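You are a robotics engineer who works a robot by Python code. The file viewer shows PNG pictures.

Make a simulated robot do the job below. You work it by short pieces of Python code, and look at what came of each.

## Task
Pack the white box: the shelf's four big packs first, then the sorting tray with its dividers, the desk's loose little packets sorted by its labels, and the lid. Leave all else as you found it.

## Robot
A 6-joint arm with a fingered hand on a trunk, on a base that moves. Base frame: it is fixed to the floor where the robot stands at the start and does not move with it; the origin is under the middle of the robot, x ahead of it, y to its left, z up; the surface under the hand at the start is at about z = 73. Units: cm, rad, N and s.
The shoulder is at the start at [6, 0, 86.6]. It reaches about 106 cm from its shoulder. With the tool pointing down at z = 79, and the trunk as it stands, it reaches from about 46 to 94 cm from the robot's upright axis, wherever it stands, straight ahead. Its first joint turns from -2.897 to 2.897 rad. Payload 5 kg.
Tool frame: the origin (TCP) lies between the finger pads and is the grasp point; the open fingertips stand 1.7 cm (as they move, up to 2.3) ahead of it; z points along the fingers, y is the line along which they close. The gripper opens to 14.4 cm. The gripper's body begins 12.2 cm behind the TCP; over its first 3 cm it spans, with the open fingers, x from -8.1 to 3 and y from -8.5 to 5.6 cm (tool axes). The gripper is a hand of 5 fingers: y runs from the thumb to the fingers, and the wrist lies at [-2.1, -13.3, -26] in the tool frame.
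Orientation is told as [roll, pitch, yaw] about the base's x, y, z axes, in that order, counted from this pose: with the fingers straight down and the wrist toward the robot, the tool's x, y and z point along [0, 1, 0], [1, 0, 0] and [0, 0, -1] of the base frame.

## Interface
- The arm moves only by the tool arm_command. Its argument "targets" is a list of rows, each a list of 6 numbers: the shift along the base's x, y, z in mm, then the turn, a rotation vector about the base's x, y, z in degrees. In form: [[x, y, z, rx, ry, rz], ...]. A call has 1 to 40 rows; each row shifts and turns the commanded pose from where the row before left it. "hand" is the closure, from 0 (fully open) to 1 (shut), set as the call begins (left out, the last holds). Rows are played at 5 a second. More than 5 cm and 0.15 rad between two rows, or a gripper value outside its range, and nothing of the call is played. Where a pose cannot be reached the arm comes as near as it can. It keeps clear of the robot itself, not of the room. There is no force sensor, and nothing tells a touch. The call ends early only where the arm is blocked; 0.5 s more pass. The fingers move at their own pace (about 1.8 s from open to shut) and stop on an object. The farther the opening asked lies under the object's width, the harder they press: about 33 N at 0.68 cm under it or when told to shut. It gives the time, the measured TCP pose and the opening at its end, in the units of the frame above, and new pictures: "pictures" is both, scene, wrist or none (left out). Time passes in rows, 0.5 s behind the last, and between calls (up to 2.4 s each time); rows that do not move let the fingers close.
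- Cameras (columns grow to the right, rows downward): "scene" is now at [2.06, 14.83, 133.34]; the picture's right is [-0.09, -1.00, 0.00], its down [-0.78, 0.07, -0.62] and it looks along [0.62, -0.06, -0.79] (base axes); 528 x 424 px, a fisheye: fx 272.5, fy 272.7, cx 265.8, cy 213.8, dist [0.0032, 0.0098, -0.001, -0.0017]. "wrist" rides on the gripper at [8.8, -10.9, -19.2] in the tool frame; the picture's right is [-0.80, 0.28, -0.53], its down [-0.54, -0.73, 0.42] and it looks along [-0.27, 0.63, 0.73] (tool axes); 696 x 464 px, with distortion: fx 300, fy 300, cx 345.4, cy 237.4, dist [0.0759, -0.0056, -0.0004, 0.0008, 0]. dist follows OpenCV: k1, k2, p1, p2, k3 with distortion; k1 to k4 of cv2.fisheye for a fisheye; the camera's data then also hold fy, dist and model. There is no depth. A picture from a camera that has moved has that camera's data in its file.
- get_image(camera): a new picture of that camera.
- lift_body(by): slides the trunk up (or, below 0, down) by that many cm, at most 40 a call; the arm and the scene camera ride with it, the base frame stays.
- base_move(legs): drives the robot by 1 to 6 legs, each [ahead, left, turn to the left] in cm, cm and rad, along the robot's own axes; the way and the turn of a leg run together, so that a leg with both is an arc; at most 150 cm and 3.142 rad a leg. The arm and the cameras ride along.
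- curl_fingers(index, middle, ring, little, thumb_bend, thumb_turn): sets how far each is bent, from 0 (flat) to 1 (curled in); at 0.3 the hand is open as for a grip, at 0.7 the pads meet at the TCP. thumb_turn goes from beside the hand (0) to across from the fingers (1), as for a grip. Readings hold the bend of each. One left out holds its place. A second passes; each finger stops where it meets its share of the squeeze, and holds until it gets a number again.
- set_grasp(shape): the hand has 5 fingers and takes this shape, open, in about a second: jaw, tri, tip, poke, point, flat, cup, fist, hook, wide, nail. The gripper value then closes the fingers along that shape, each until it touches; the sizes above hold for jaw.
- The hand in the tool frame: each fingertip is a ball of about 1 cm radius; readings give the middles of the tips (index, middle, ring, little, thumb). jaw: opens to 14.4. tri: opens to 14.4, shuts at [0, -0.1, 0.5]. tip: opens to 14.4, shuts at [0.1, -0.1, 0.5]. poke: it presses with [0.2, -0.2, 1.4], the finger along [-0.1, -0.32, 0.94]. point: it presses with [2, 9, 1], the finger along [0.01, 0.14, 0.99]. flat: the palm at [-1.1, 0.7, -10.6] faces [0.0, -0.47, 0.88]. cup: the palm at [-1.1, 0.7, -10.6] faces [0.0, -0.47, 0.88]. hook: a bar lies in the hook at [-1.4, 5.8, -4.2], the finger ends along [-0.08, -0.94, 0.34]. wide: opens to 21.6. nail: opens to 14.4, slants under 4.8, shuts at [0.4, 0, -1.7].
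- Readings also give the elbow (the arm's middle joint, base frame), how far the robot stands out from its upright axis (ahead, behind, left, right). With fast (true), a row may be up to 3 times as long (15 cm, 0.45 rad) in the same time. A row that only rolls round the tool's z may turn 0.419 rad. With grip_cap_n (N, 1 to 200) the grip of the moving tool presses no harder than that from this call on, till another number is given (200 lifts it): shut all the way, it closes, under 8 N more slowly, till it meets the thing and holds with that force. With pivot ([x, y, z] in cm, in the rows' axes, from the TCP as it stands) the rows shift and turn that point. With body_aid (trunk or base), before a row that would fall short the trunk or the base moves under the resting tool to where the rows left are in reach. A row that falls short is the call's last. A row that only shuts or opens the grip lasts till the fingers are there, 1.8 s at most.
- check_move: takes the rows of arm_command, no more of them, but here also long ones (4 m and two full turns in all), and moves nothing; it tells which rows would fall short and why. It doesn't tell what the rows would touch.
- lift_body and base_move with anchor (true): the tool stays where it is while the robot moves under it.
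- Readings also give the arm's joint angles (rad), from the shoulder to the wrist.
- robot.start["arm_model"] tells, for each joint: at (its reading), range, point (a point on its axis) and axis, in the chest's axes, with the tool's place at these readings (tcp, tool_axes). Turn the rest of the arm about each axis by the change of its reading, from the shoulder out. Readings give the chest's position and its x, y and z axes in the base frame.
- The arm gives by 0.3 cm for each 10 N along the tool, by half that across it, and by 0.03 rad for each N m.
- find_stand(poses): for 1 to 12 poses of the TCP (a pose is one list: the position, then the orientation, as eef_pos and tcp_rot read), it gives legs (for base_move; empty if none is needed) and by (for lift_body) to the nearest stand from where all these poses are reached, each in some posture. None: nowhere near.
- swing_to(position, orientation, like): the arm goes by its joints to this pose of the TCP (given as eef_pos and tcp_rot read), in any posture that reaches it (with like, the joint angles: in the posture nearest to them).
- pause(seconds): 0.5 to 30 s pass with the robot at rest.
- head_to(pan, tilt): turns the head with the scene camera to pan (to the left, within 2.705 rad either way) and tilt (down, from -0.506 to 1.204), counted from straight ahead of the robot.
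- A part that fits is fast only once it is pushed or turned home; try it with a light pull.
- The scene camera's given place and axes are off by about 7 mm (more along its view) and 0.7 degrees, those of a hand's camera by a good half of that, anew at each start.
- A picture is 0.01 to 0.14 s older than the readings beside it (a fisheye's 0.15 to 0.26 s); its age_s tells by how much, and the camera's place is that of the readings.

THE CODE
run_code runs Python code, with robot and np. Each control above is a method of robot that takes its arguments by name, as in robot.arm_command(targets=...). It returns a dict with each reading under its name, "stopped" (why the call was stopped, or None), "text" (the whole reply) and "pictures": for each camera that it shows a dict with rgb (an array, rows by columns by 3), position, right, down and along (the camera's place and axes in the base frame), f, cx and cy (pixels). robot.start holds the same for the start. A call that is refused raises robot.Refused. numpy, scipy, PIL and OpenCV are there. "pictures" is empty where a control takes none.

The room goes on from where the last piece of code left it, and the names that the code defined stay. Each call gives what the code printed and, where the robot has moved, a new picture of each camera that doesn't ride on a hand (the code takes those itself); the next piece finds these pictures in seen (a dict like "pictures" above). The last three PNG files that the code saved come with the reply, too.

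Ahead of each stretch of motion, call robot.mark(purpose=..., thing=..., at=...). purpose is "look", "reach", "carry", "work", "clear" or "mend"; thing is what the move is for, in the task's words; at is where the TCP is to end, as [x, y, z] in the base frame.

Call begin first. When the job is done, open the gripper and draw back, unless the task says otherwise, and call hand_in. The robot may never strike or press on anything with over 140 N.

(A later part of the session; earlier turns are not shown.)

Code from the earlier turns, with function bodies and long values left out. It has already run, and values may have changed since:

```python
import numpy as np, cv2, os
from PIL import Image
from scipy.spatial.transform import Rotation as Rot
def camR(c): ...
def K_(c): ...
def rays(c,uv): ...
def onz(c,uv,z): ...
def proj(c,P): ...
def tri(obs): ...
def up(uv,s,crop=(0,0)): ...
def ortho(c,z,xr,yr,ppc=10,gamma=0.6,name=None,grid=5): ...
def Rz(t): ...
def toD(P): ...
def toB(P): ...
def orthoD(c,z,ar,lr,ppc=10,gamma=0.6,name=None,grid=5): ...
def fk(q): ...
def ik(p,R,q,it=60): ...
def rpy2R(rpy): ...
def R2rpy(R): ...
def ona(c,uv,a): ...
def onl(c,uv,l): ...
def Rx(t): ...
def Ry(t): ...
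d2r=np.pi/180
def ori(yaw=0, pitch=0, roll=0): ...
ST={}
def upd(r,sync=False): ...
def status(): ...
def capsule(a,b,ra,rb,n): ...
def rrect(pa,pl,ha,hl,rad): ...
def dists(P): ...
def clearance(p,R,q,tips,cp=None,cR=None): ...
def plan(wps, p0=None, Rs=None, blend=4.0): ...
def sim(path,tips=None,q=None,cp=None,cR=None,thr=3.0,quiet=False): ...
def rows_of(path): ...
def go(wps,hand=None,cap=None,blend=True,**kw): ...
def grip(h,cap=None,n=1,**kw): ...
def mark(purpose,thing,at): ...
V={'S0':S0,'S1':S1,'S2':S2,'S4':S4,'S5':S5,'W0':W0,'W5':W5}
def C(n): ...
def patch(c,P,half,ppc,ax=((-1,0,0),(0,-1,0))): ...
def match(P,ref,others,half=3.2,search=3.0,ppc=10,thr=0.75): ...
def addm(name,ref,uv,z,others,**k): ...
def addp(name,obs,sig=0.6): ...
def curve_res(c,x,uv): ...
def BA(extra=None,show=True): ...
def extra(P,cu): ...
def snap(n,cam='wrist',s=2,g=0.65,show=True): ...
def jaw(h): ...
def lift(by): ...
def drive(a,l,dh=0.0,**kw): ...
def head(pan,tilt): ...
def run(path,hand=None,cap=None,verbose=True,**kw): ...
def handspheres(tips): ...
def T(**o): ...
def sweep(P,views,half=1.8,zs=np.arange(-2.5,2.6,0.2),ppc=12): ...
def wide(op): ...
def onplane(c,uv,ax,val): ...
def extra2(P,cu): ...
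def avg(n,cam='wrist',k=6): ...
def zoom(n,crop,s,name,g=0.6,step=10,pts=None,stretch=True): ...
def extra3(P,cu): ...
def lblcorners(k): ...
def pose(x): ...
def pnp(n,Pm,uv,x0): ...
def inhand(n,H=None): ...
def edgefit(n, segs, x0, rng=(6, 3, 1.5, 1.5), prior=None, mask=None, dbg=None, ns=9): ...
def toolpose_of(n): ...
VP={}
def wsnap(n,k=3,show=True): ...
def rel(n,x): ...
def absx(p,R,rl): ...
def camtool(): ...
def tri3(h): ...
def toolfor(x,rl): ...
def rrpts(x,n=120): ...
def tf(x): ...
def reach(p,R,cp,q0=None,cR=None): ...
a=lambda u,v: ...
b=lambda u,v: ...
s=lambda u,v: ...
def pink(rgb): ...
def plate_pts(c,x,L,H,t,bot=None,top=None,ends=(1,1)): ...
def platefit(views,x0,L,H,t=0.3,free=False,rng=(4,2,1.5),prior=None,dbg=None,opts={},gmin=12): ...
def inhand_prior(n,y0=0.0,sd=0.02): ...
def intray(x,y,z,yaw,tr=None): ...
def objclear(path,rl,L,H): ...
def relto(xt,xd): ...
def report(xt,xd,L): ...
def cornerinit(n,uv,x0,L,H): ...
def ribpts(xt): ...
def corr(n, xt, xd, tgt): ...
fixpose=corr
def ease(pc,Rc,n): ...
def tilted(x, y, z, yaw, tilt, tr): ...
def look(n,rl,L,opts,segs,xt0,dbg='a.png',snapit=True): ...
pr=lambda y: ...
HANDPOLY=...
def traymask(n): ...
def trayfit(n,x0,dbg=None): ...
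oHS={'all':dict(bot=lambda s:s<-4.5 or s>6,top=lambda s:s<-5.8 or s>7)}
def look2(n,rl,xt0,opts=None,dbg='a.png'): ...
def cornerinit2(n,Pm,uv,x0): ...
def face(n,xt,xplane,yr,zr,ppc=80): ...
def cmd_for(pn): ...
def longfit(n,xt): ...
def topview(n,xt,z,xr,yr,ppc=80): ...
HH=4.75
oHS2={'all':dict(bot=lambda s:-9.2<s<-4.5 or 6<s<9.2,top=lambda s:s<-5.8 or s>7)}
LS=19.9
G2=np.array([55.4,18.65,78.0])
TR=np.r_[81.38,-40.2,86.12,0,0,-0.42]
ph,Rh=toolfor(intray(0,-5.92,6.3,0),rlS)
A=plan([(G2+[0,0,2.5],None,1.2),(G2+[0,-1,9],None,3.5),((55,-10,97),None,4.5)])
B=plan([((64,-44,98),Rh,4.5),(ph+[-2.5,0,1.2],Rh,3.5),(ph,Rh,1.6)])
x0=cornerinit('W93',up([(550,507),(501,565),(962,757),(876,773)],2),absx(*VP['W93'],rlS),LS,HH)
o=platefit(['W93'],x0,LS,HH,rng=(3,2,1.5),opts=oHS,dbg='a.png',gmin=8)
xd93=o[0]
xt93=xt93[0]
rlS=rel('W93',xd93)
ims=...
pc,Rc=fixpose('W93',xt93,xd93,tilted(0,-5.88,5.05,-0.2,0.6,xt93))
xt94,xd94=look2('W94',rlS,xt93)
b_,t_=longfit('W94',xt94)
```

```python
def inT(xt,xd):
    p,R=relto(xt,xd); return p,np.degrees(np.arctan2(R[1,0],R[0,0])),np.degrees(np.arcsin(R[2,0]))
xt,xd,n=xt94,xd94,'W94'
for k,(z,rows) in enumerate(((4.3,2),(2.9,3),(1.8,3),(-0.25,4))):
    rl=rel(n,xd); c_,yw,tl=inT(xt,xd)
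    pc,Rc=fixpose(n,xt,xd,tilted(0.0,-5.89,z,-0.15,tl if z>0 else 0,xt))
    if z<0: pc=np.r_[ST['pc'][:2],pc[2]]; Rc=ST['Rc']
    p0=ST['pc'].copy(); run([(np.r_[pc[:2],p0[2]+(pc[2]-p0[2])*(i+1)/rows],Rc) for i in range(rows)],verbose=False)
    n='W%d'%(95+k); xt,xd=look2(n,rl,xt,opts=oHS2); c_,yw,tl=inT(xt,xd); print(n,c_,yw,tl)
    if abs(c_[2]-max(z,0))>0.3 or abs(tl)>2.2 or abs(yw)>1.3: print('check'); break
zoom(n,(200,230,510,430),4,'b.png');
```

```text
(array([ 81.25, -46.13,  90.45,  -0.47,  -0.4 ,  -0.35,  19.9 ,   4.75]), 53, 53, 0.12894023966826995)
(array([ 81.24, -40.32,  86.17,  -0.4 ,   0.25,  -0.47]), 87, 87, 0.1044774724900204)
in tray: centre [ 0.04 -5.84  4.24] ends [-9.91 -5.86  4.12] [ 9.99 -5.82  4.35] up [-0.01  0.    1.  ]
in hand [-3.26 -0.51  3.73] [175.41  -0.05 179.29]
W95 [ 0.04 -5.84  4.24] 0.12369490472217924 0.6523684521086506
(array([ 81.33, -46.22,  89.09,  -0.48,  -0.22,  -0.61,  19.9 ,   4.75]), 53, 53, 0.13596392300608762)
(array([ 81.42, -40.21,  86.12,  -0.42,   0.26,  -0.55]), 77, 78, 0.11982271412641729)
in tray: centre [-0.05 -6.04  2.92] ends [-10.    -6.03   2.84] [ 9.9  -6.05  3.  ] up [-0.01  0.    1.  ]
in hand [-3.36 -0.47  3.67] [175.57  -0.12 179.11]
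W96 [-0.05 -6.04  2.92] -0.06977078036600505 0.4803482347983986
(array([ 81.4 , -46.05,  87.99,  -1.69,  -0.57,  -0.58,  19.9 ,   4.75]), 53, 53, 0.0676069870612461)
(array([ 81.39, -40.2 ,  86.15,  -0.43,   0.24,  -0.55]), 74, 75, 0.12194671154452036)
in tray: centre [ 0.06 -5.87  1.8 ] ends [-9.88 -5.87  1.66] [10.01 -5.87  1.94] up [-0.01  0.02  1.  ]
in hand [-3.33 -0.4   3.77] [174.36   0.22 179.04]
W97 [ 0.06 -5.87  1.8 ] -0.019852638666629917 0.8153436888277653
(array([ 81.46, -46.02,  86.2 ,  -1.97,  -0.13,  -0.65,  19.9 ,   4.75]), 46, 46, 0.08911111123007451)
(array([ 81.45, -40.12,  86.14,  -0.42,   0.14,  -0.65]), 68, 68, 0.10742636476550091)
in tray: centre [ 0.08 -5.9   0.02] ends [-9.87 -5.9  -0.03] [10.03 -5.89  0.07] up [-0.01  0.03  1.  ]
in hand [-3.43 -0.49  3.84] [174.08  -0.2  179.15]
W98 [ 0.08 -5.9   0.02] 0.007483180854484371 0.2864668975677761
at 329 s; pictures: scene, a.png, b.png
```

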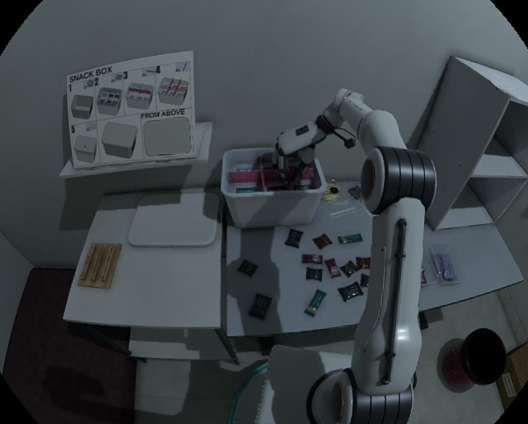

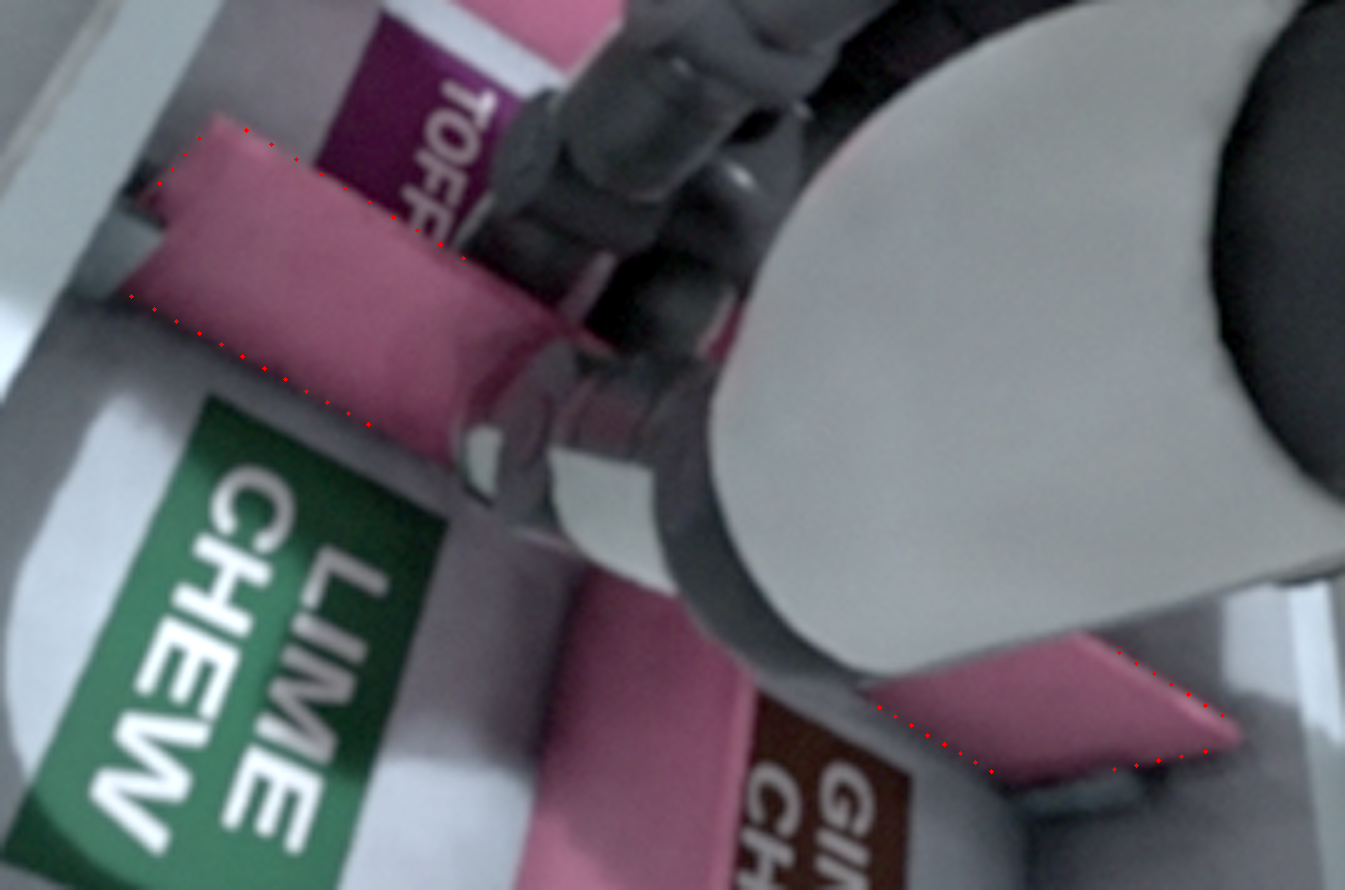

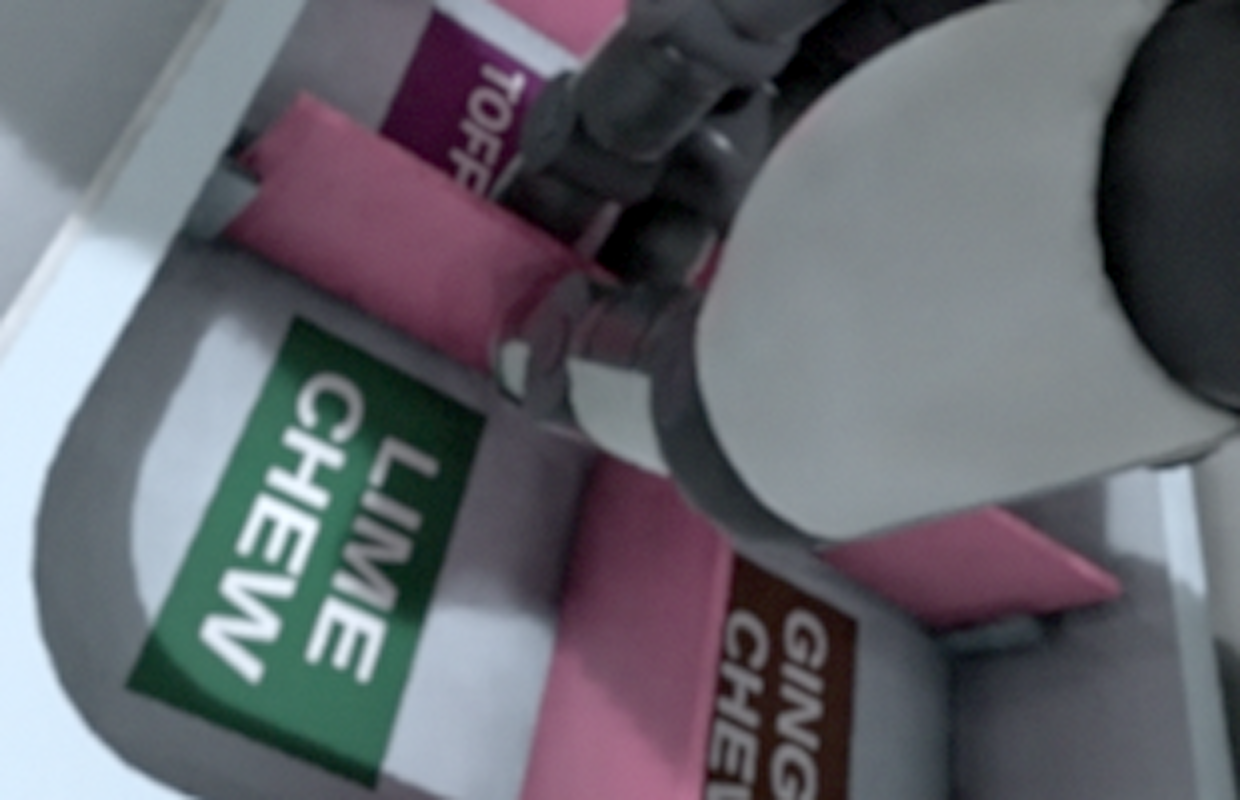

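```python
print(sorted(V.keys()))
snap('S98','scene',show=False)
for n in V:
    if n.startswith('W'):
        c=C(n); u=proj(c,np.array([[56,-30.4,73.6],[42.7,-33.5,73.6],[66.2,-46.7,73.6],[41.7,-49.8,73.6],[53,-57,73.6],[64,-66,73.6],[46,-69,73.6],[52,-76.6,73.6],[67.2,-81.2,73.6]]))
        ok=(u[:,0]>10)&(u[:,0]<686)&(u[:,1]>10)&(u[:,1]<454)&np.array([cv2.pointPolygonTest(HANDPOLY,(float(a_),float(b_)),False)<0 for a_,b_ in u])
        if ok.sum()>=3: print(n,np.round(c['position']),''.join('x' if o else '.' for o in ok))
```

```text
['S0', 'S1', 'S10', 'S12', 'S13', 'S18', 'S19', 'S2', 'S22', 'S23', 'S24', 'S28', 'S31', 'S35', 'S38', 'S4', 'S40', 'S44', 'S45', 'S5', 'S50', 'S55', 'S59', 'S6', 'S63', 'S66', 'S83', 'S9', 'W0', 'W10', 'W11', 'W12', 'W13', 'W14', 'W15', 'W16', 'W17', 'W18', 'W19', 'W20', 'W21', 'W22', 'W23', 'W24', 'W25', 'W26', 'W27', 'W28', 'W29', 'W30', 'W31', 'W32', 'W33', 'W34', 'W35', 'W36', 'W37', 'W38', 'W39', 'W40', 'W41', 'W42', 'W43', 'W44', 'W45', 'W46', 'W47', 'W48', 'W49', 'W5', 'W50', 'W51', 'W52', 'W53', 'W54', 'W55', 'W56', 'W57', 'W58', 'W59', 'W6', 'W60', 'W61', 'W62', 'W63', 'W64', 'W65', 'W66', 'W67', 'W68', 'W69', 'W7', 'W70', 'W71', 'W72', 'W73', 'W74', 'W75', 'W76', 'W77', 'W78', 'W79', 'W8', 'W80', 'W81', 'W82', 'W83', 'W84', 'W85', 'W86', 'W87', 'W88', 'W89', 'W9', 'W90', 'W91', 'W92', 'W93', 'W94', 'W95', 'W96', 'W97', 'W98']
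W0 [ 38. -17. 111.] xx.x..xx.
W9 [ 62. -59. 120.] .....xxxx
W12 [ 52. -44. 116.] ..x..x..x
W41 [ 89. -37. 107.] ..xxx....
W42 [ 89. -36. 102.] ..xxx....
W45 [ 40.   5. 106.] x.x..x...
W51 [ 51. -16.  98.] x..xx.x..
W52 [ 51. -16.  99.] x..xx.x..
W53 [ 59. -16. 103.] x.x.x.x..
W54 [ 59. -16. 103.] x.x.x.x..
W55 [ 69. -54. 121.] ..x..x..x
W56 [ 69. -54. 121.] ..x..x..x
W59 [ 88. -53. 116.] ..xxx....
W60 [ 88. -53. 116.] ..xxx....
W61 [ 88. -52. 115.] ..xxx....
W62 [ 88. -52. 115.] ..xxx....
at 329 s; pictures: none, as the robot has not moved
```

```python
ims=[ortho(C(n),73.6,(35,73),(-88,-24),12,0.55) for n in ('S55','S44','S66','S98')]
Image.fromarray(np.vstack([np.hstack(ims[:2]),np.hstack(ims[2:])])).save('a.png')
ims=[ortho(C(n),73.6,(35,73),(-88,-24),12,0.55) for n in ('W0','W51','W53','W93')]
Image.fromarray(np.vstack([np.hstack(ims[:2]),np.hstack(ims[2:])])).save('b.png')
ims=[ortho(C(n),73.6,(35,73),(-88,-24),12,0.55) for n in ('W9','W12','W55','W41')]
Image.fromarray(np.vstack([np.hstack(ims[:2]),np.hstack(ims[2:])])).save('c.png')
```

```text
at 329 s; pictures: a.png, b.png, c.png
```

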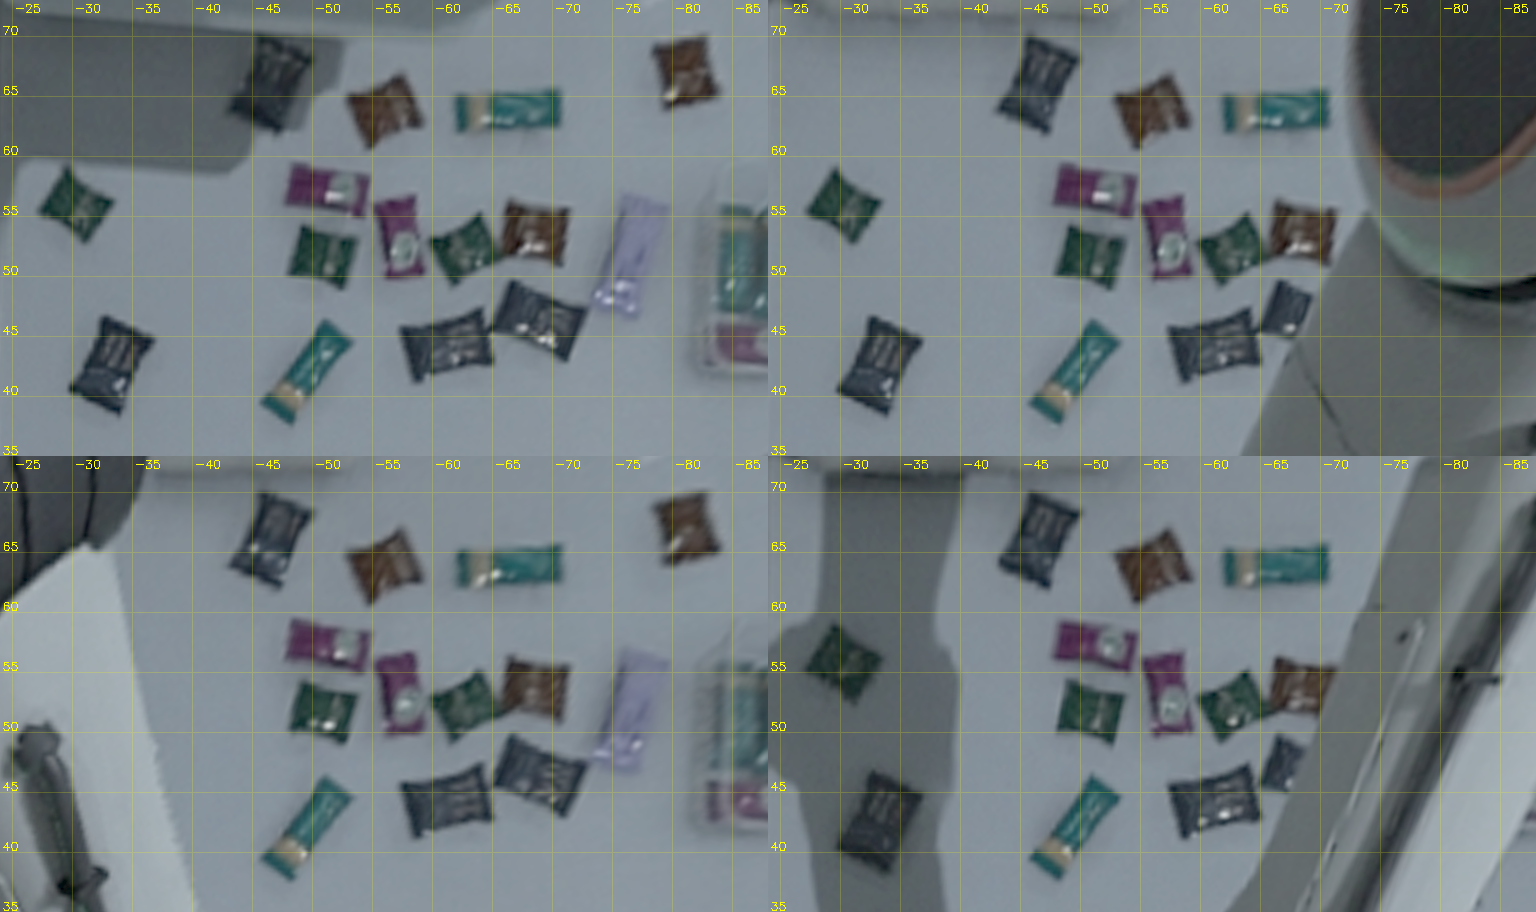

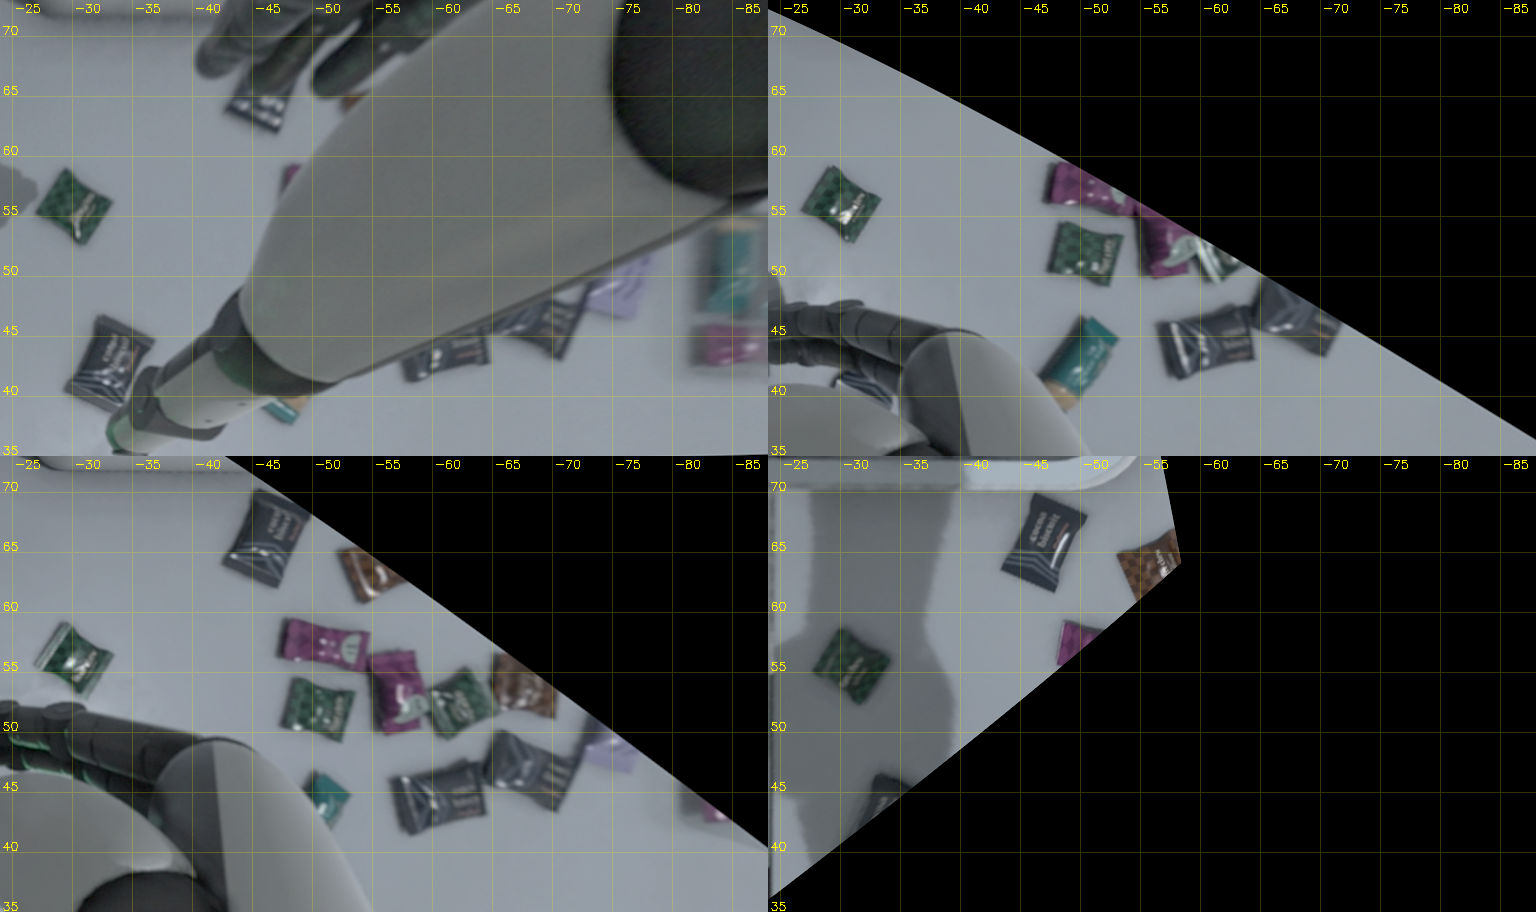

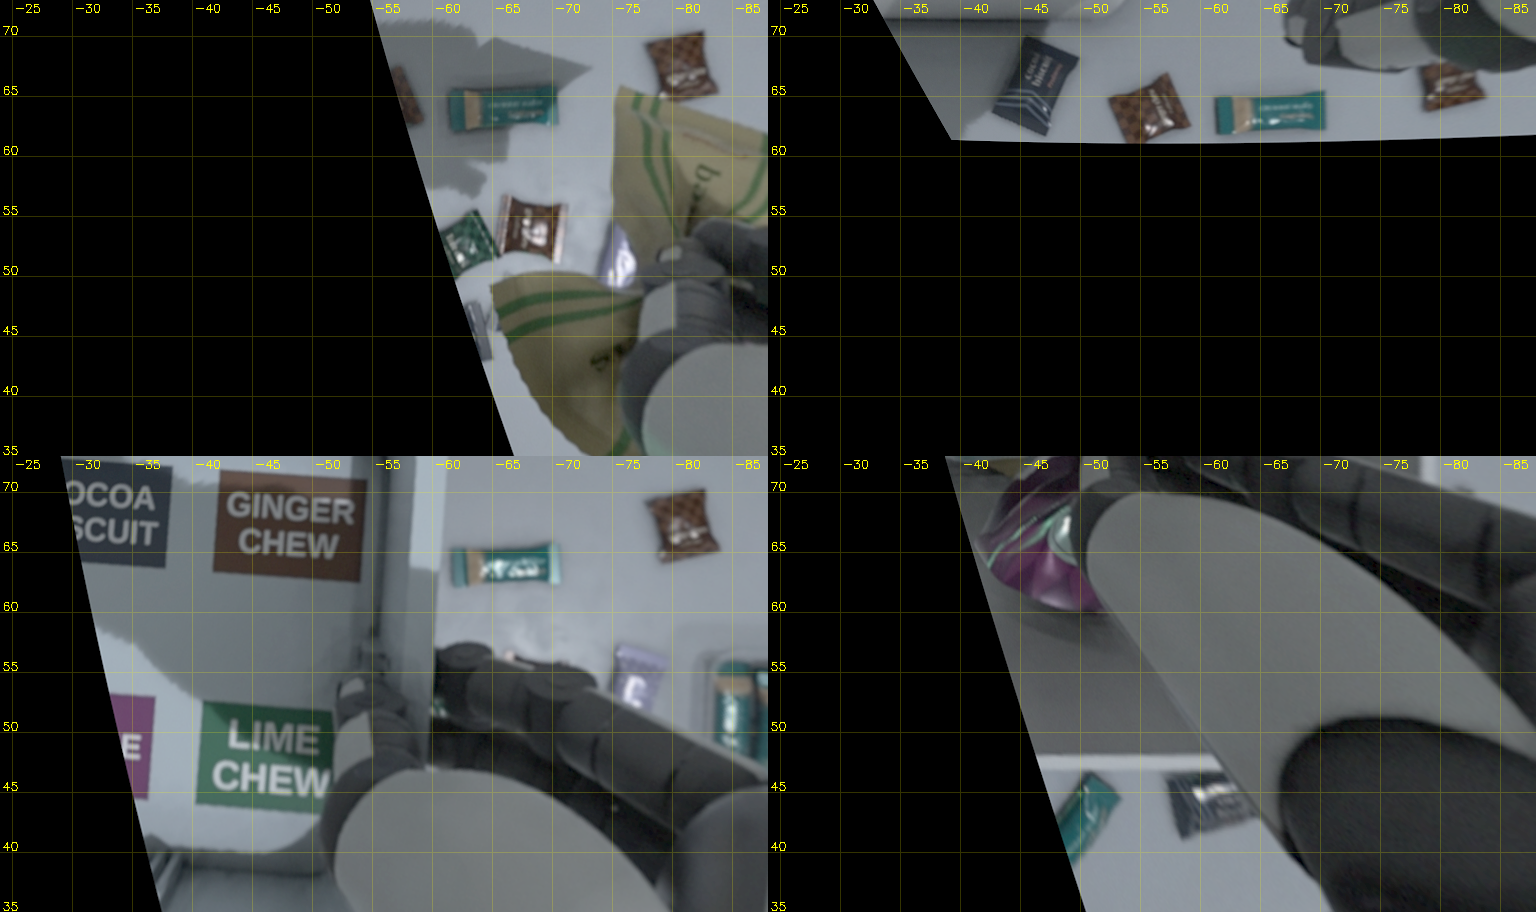

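```python
PK0={'lime1':(56.0,-30.3,50,4.9,4.2),'cocoa1':(42.6,-33.2,-22,7,4.7),'cocoa2':(66.1,-46.5,-22,7,4.7),'ginger1':(63.9,-56,112,5.3,4.8),'coconut1':(63.9,-66.3,93,8.9,3.3),'ginger2':(67.2,-81.1,10,5.3,4.8),
'toffee1':(57.3,-51.2,82,6.6,3.6),'toffee2':(53.2,-57.3,5,6.6,3.6),'lime2':(51.7,-50.8,80,4.9,4.2),'lime3':(52.3,-62.6,118,4.9,4.2),'ginger3':(53.8,-68.5,83,5.3,4.8),'milk':(51.7,-76.4,-11,10,3.8),
'coconut2':(42,-49.5,-36,8.9,3.3),'cocoa3':(44.2,-61.2,102,7,4.7),'cocoa4':(46.3,-69,70,7,4.7)}
def rectpts(x,z=73.65):
    d=np.array([np.cos(x[2]*d2r),np.sin(x[2]*d2r),0]); n_=np.array([-d[1],d[0],0]); c=np.array([x[0],x[1],z])
    return np.array([c+d*x[3]/2*i+n_*x[4]/2*j for i,j in((1,1),(1,-1),(-1,-1),(-1,1))])
def drawpk(n,P,xr=(35,73),yr=(-88,-24),ppc=22,name='a.png',z=73.65):
    im=ortho(C(n),z,xr,yr,ppc,0.55)
    for k,x in P.items():
        q=rectpts(x); uv=np.c_[(yr[1]-q[:,1])*ppc,(xr[1]-q[:,0])*ppc]
        for u in uv: cv2.circle(im,(int(u[0]),int(u[1])),2,(255,0,0),-1)
        cv2.putText(im,k,(int(uv[:,0].mean())-25,int(uv[:,1].max())+12),0,0.45,(255,255,255),1)
    Image.fromarray(im).save(name)
drawpk('S55',PK0)
zoom('W51',(400,250,696,464),5,'b.png'); zoom('W53',(300,200,696,464),3,'c.png');
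```

```text
at 329 s; pictures: a.png, b.png, c.png
```

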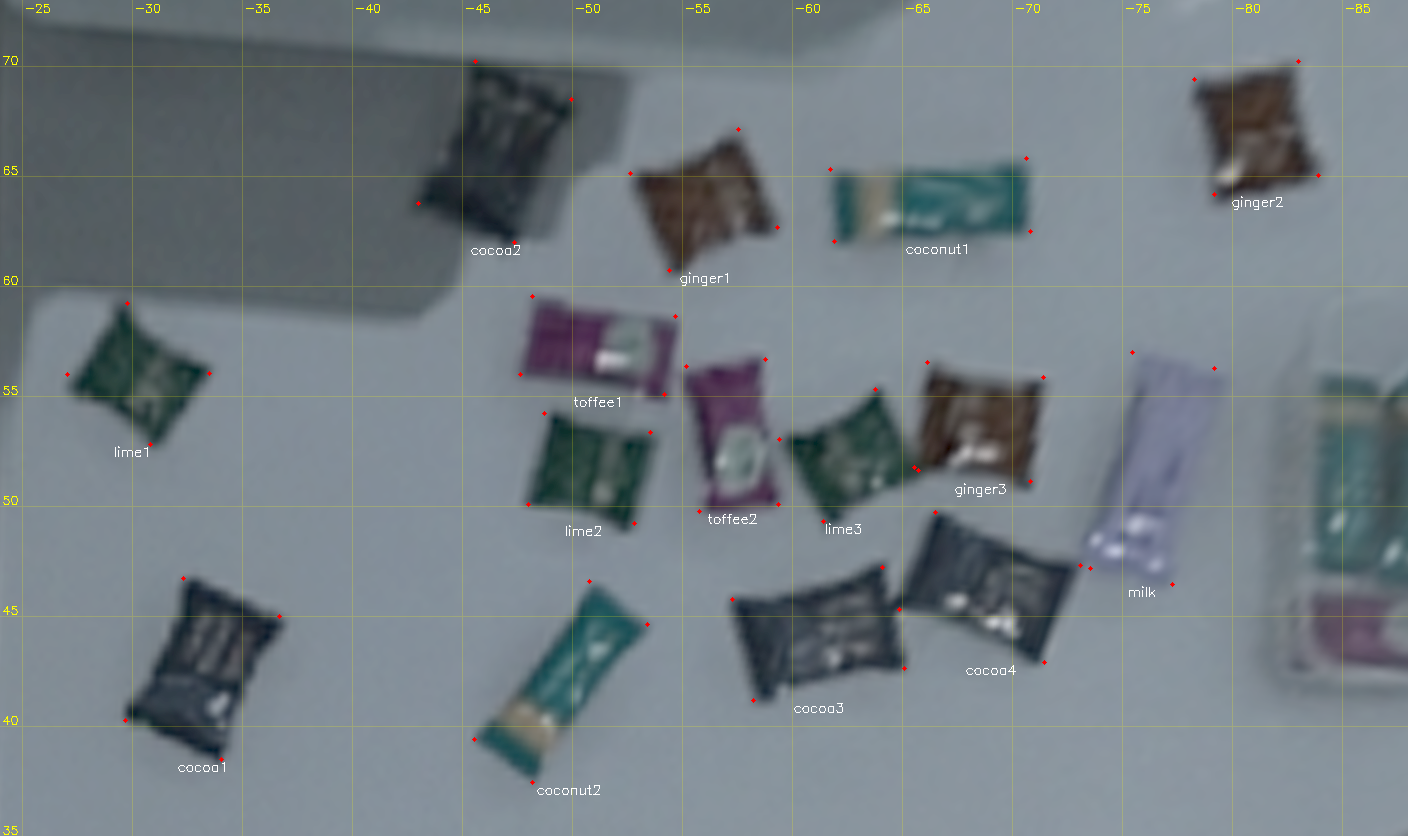

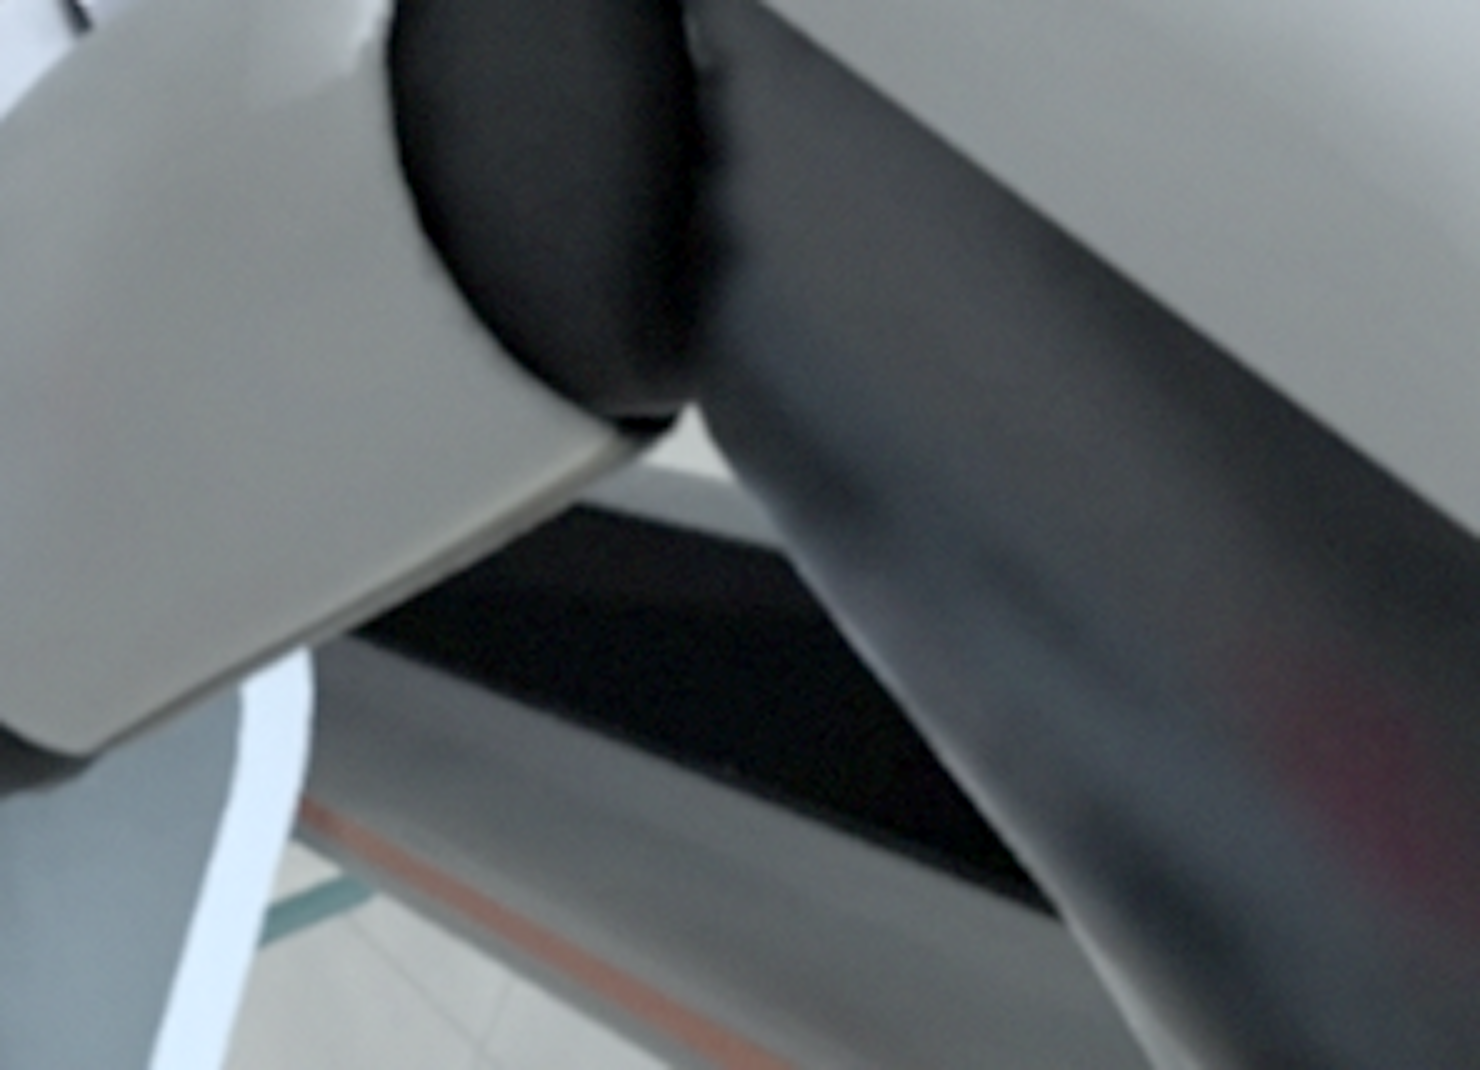

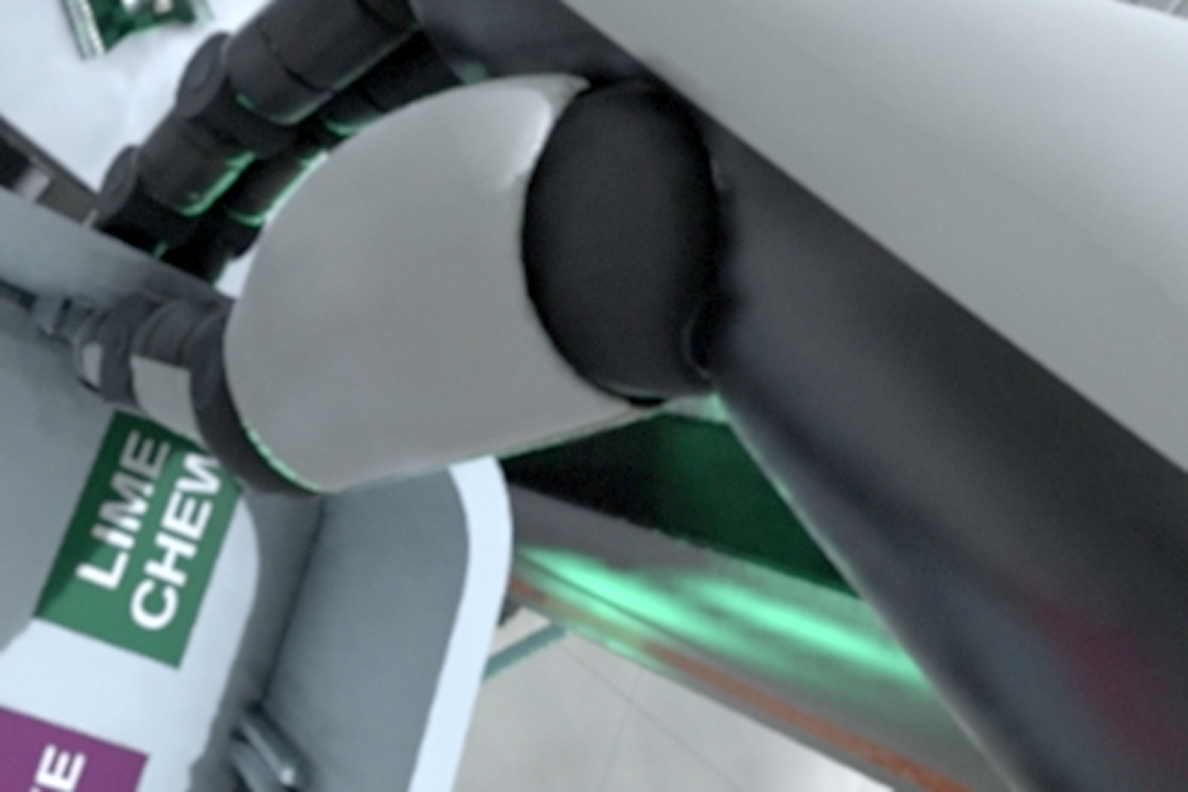

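```python
zoom('W51',(250,0,560,230),5,'a.png'); zoom('W53',(250,0,560,230),5,'b.png'); zoom('W93',(0,270,200,464),6,'c.png');
```

```text
at 329 s; pictures: a.png, b.png, c.png
```

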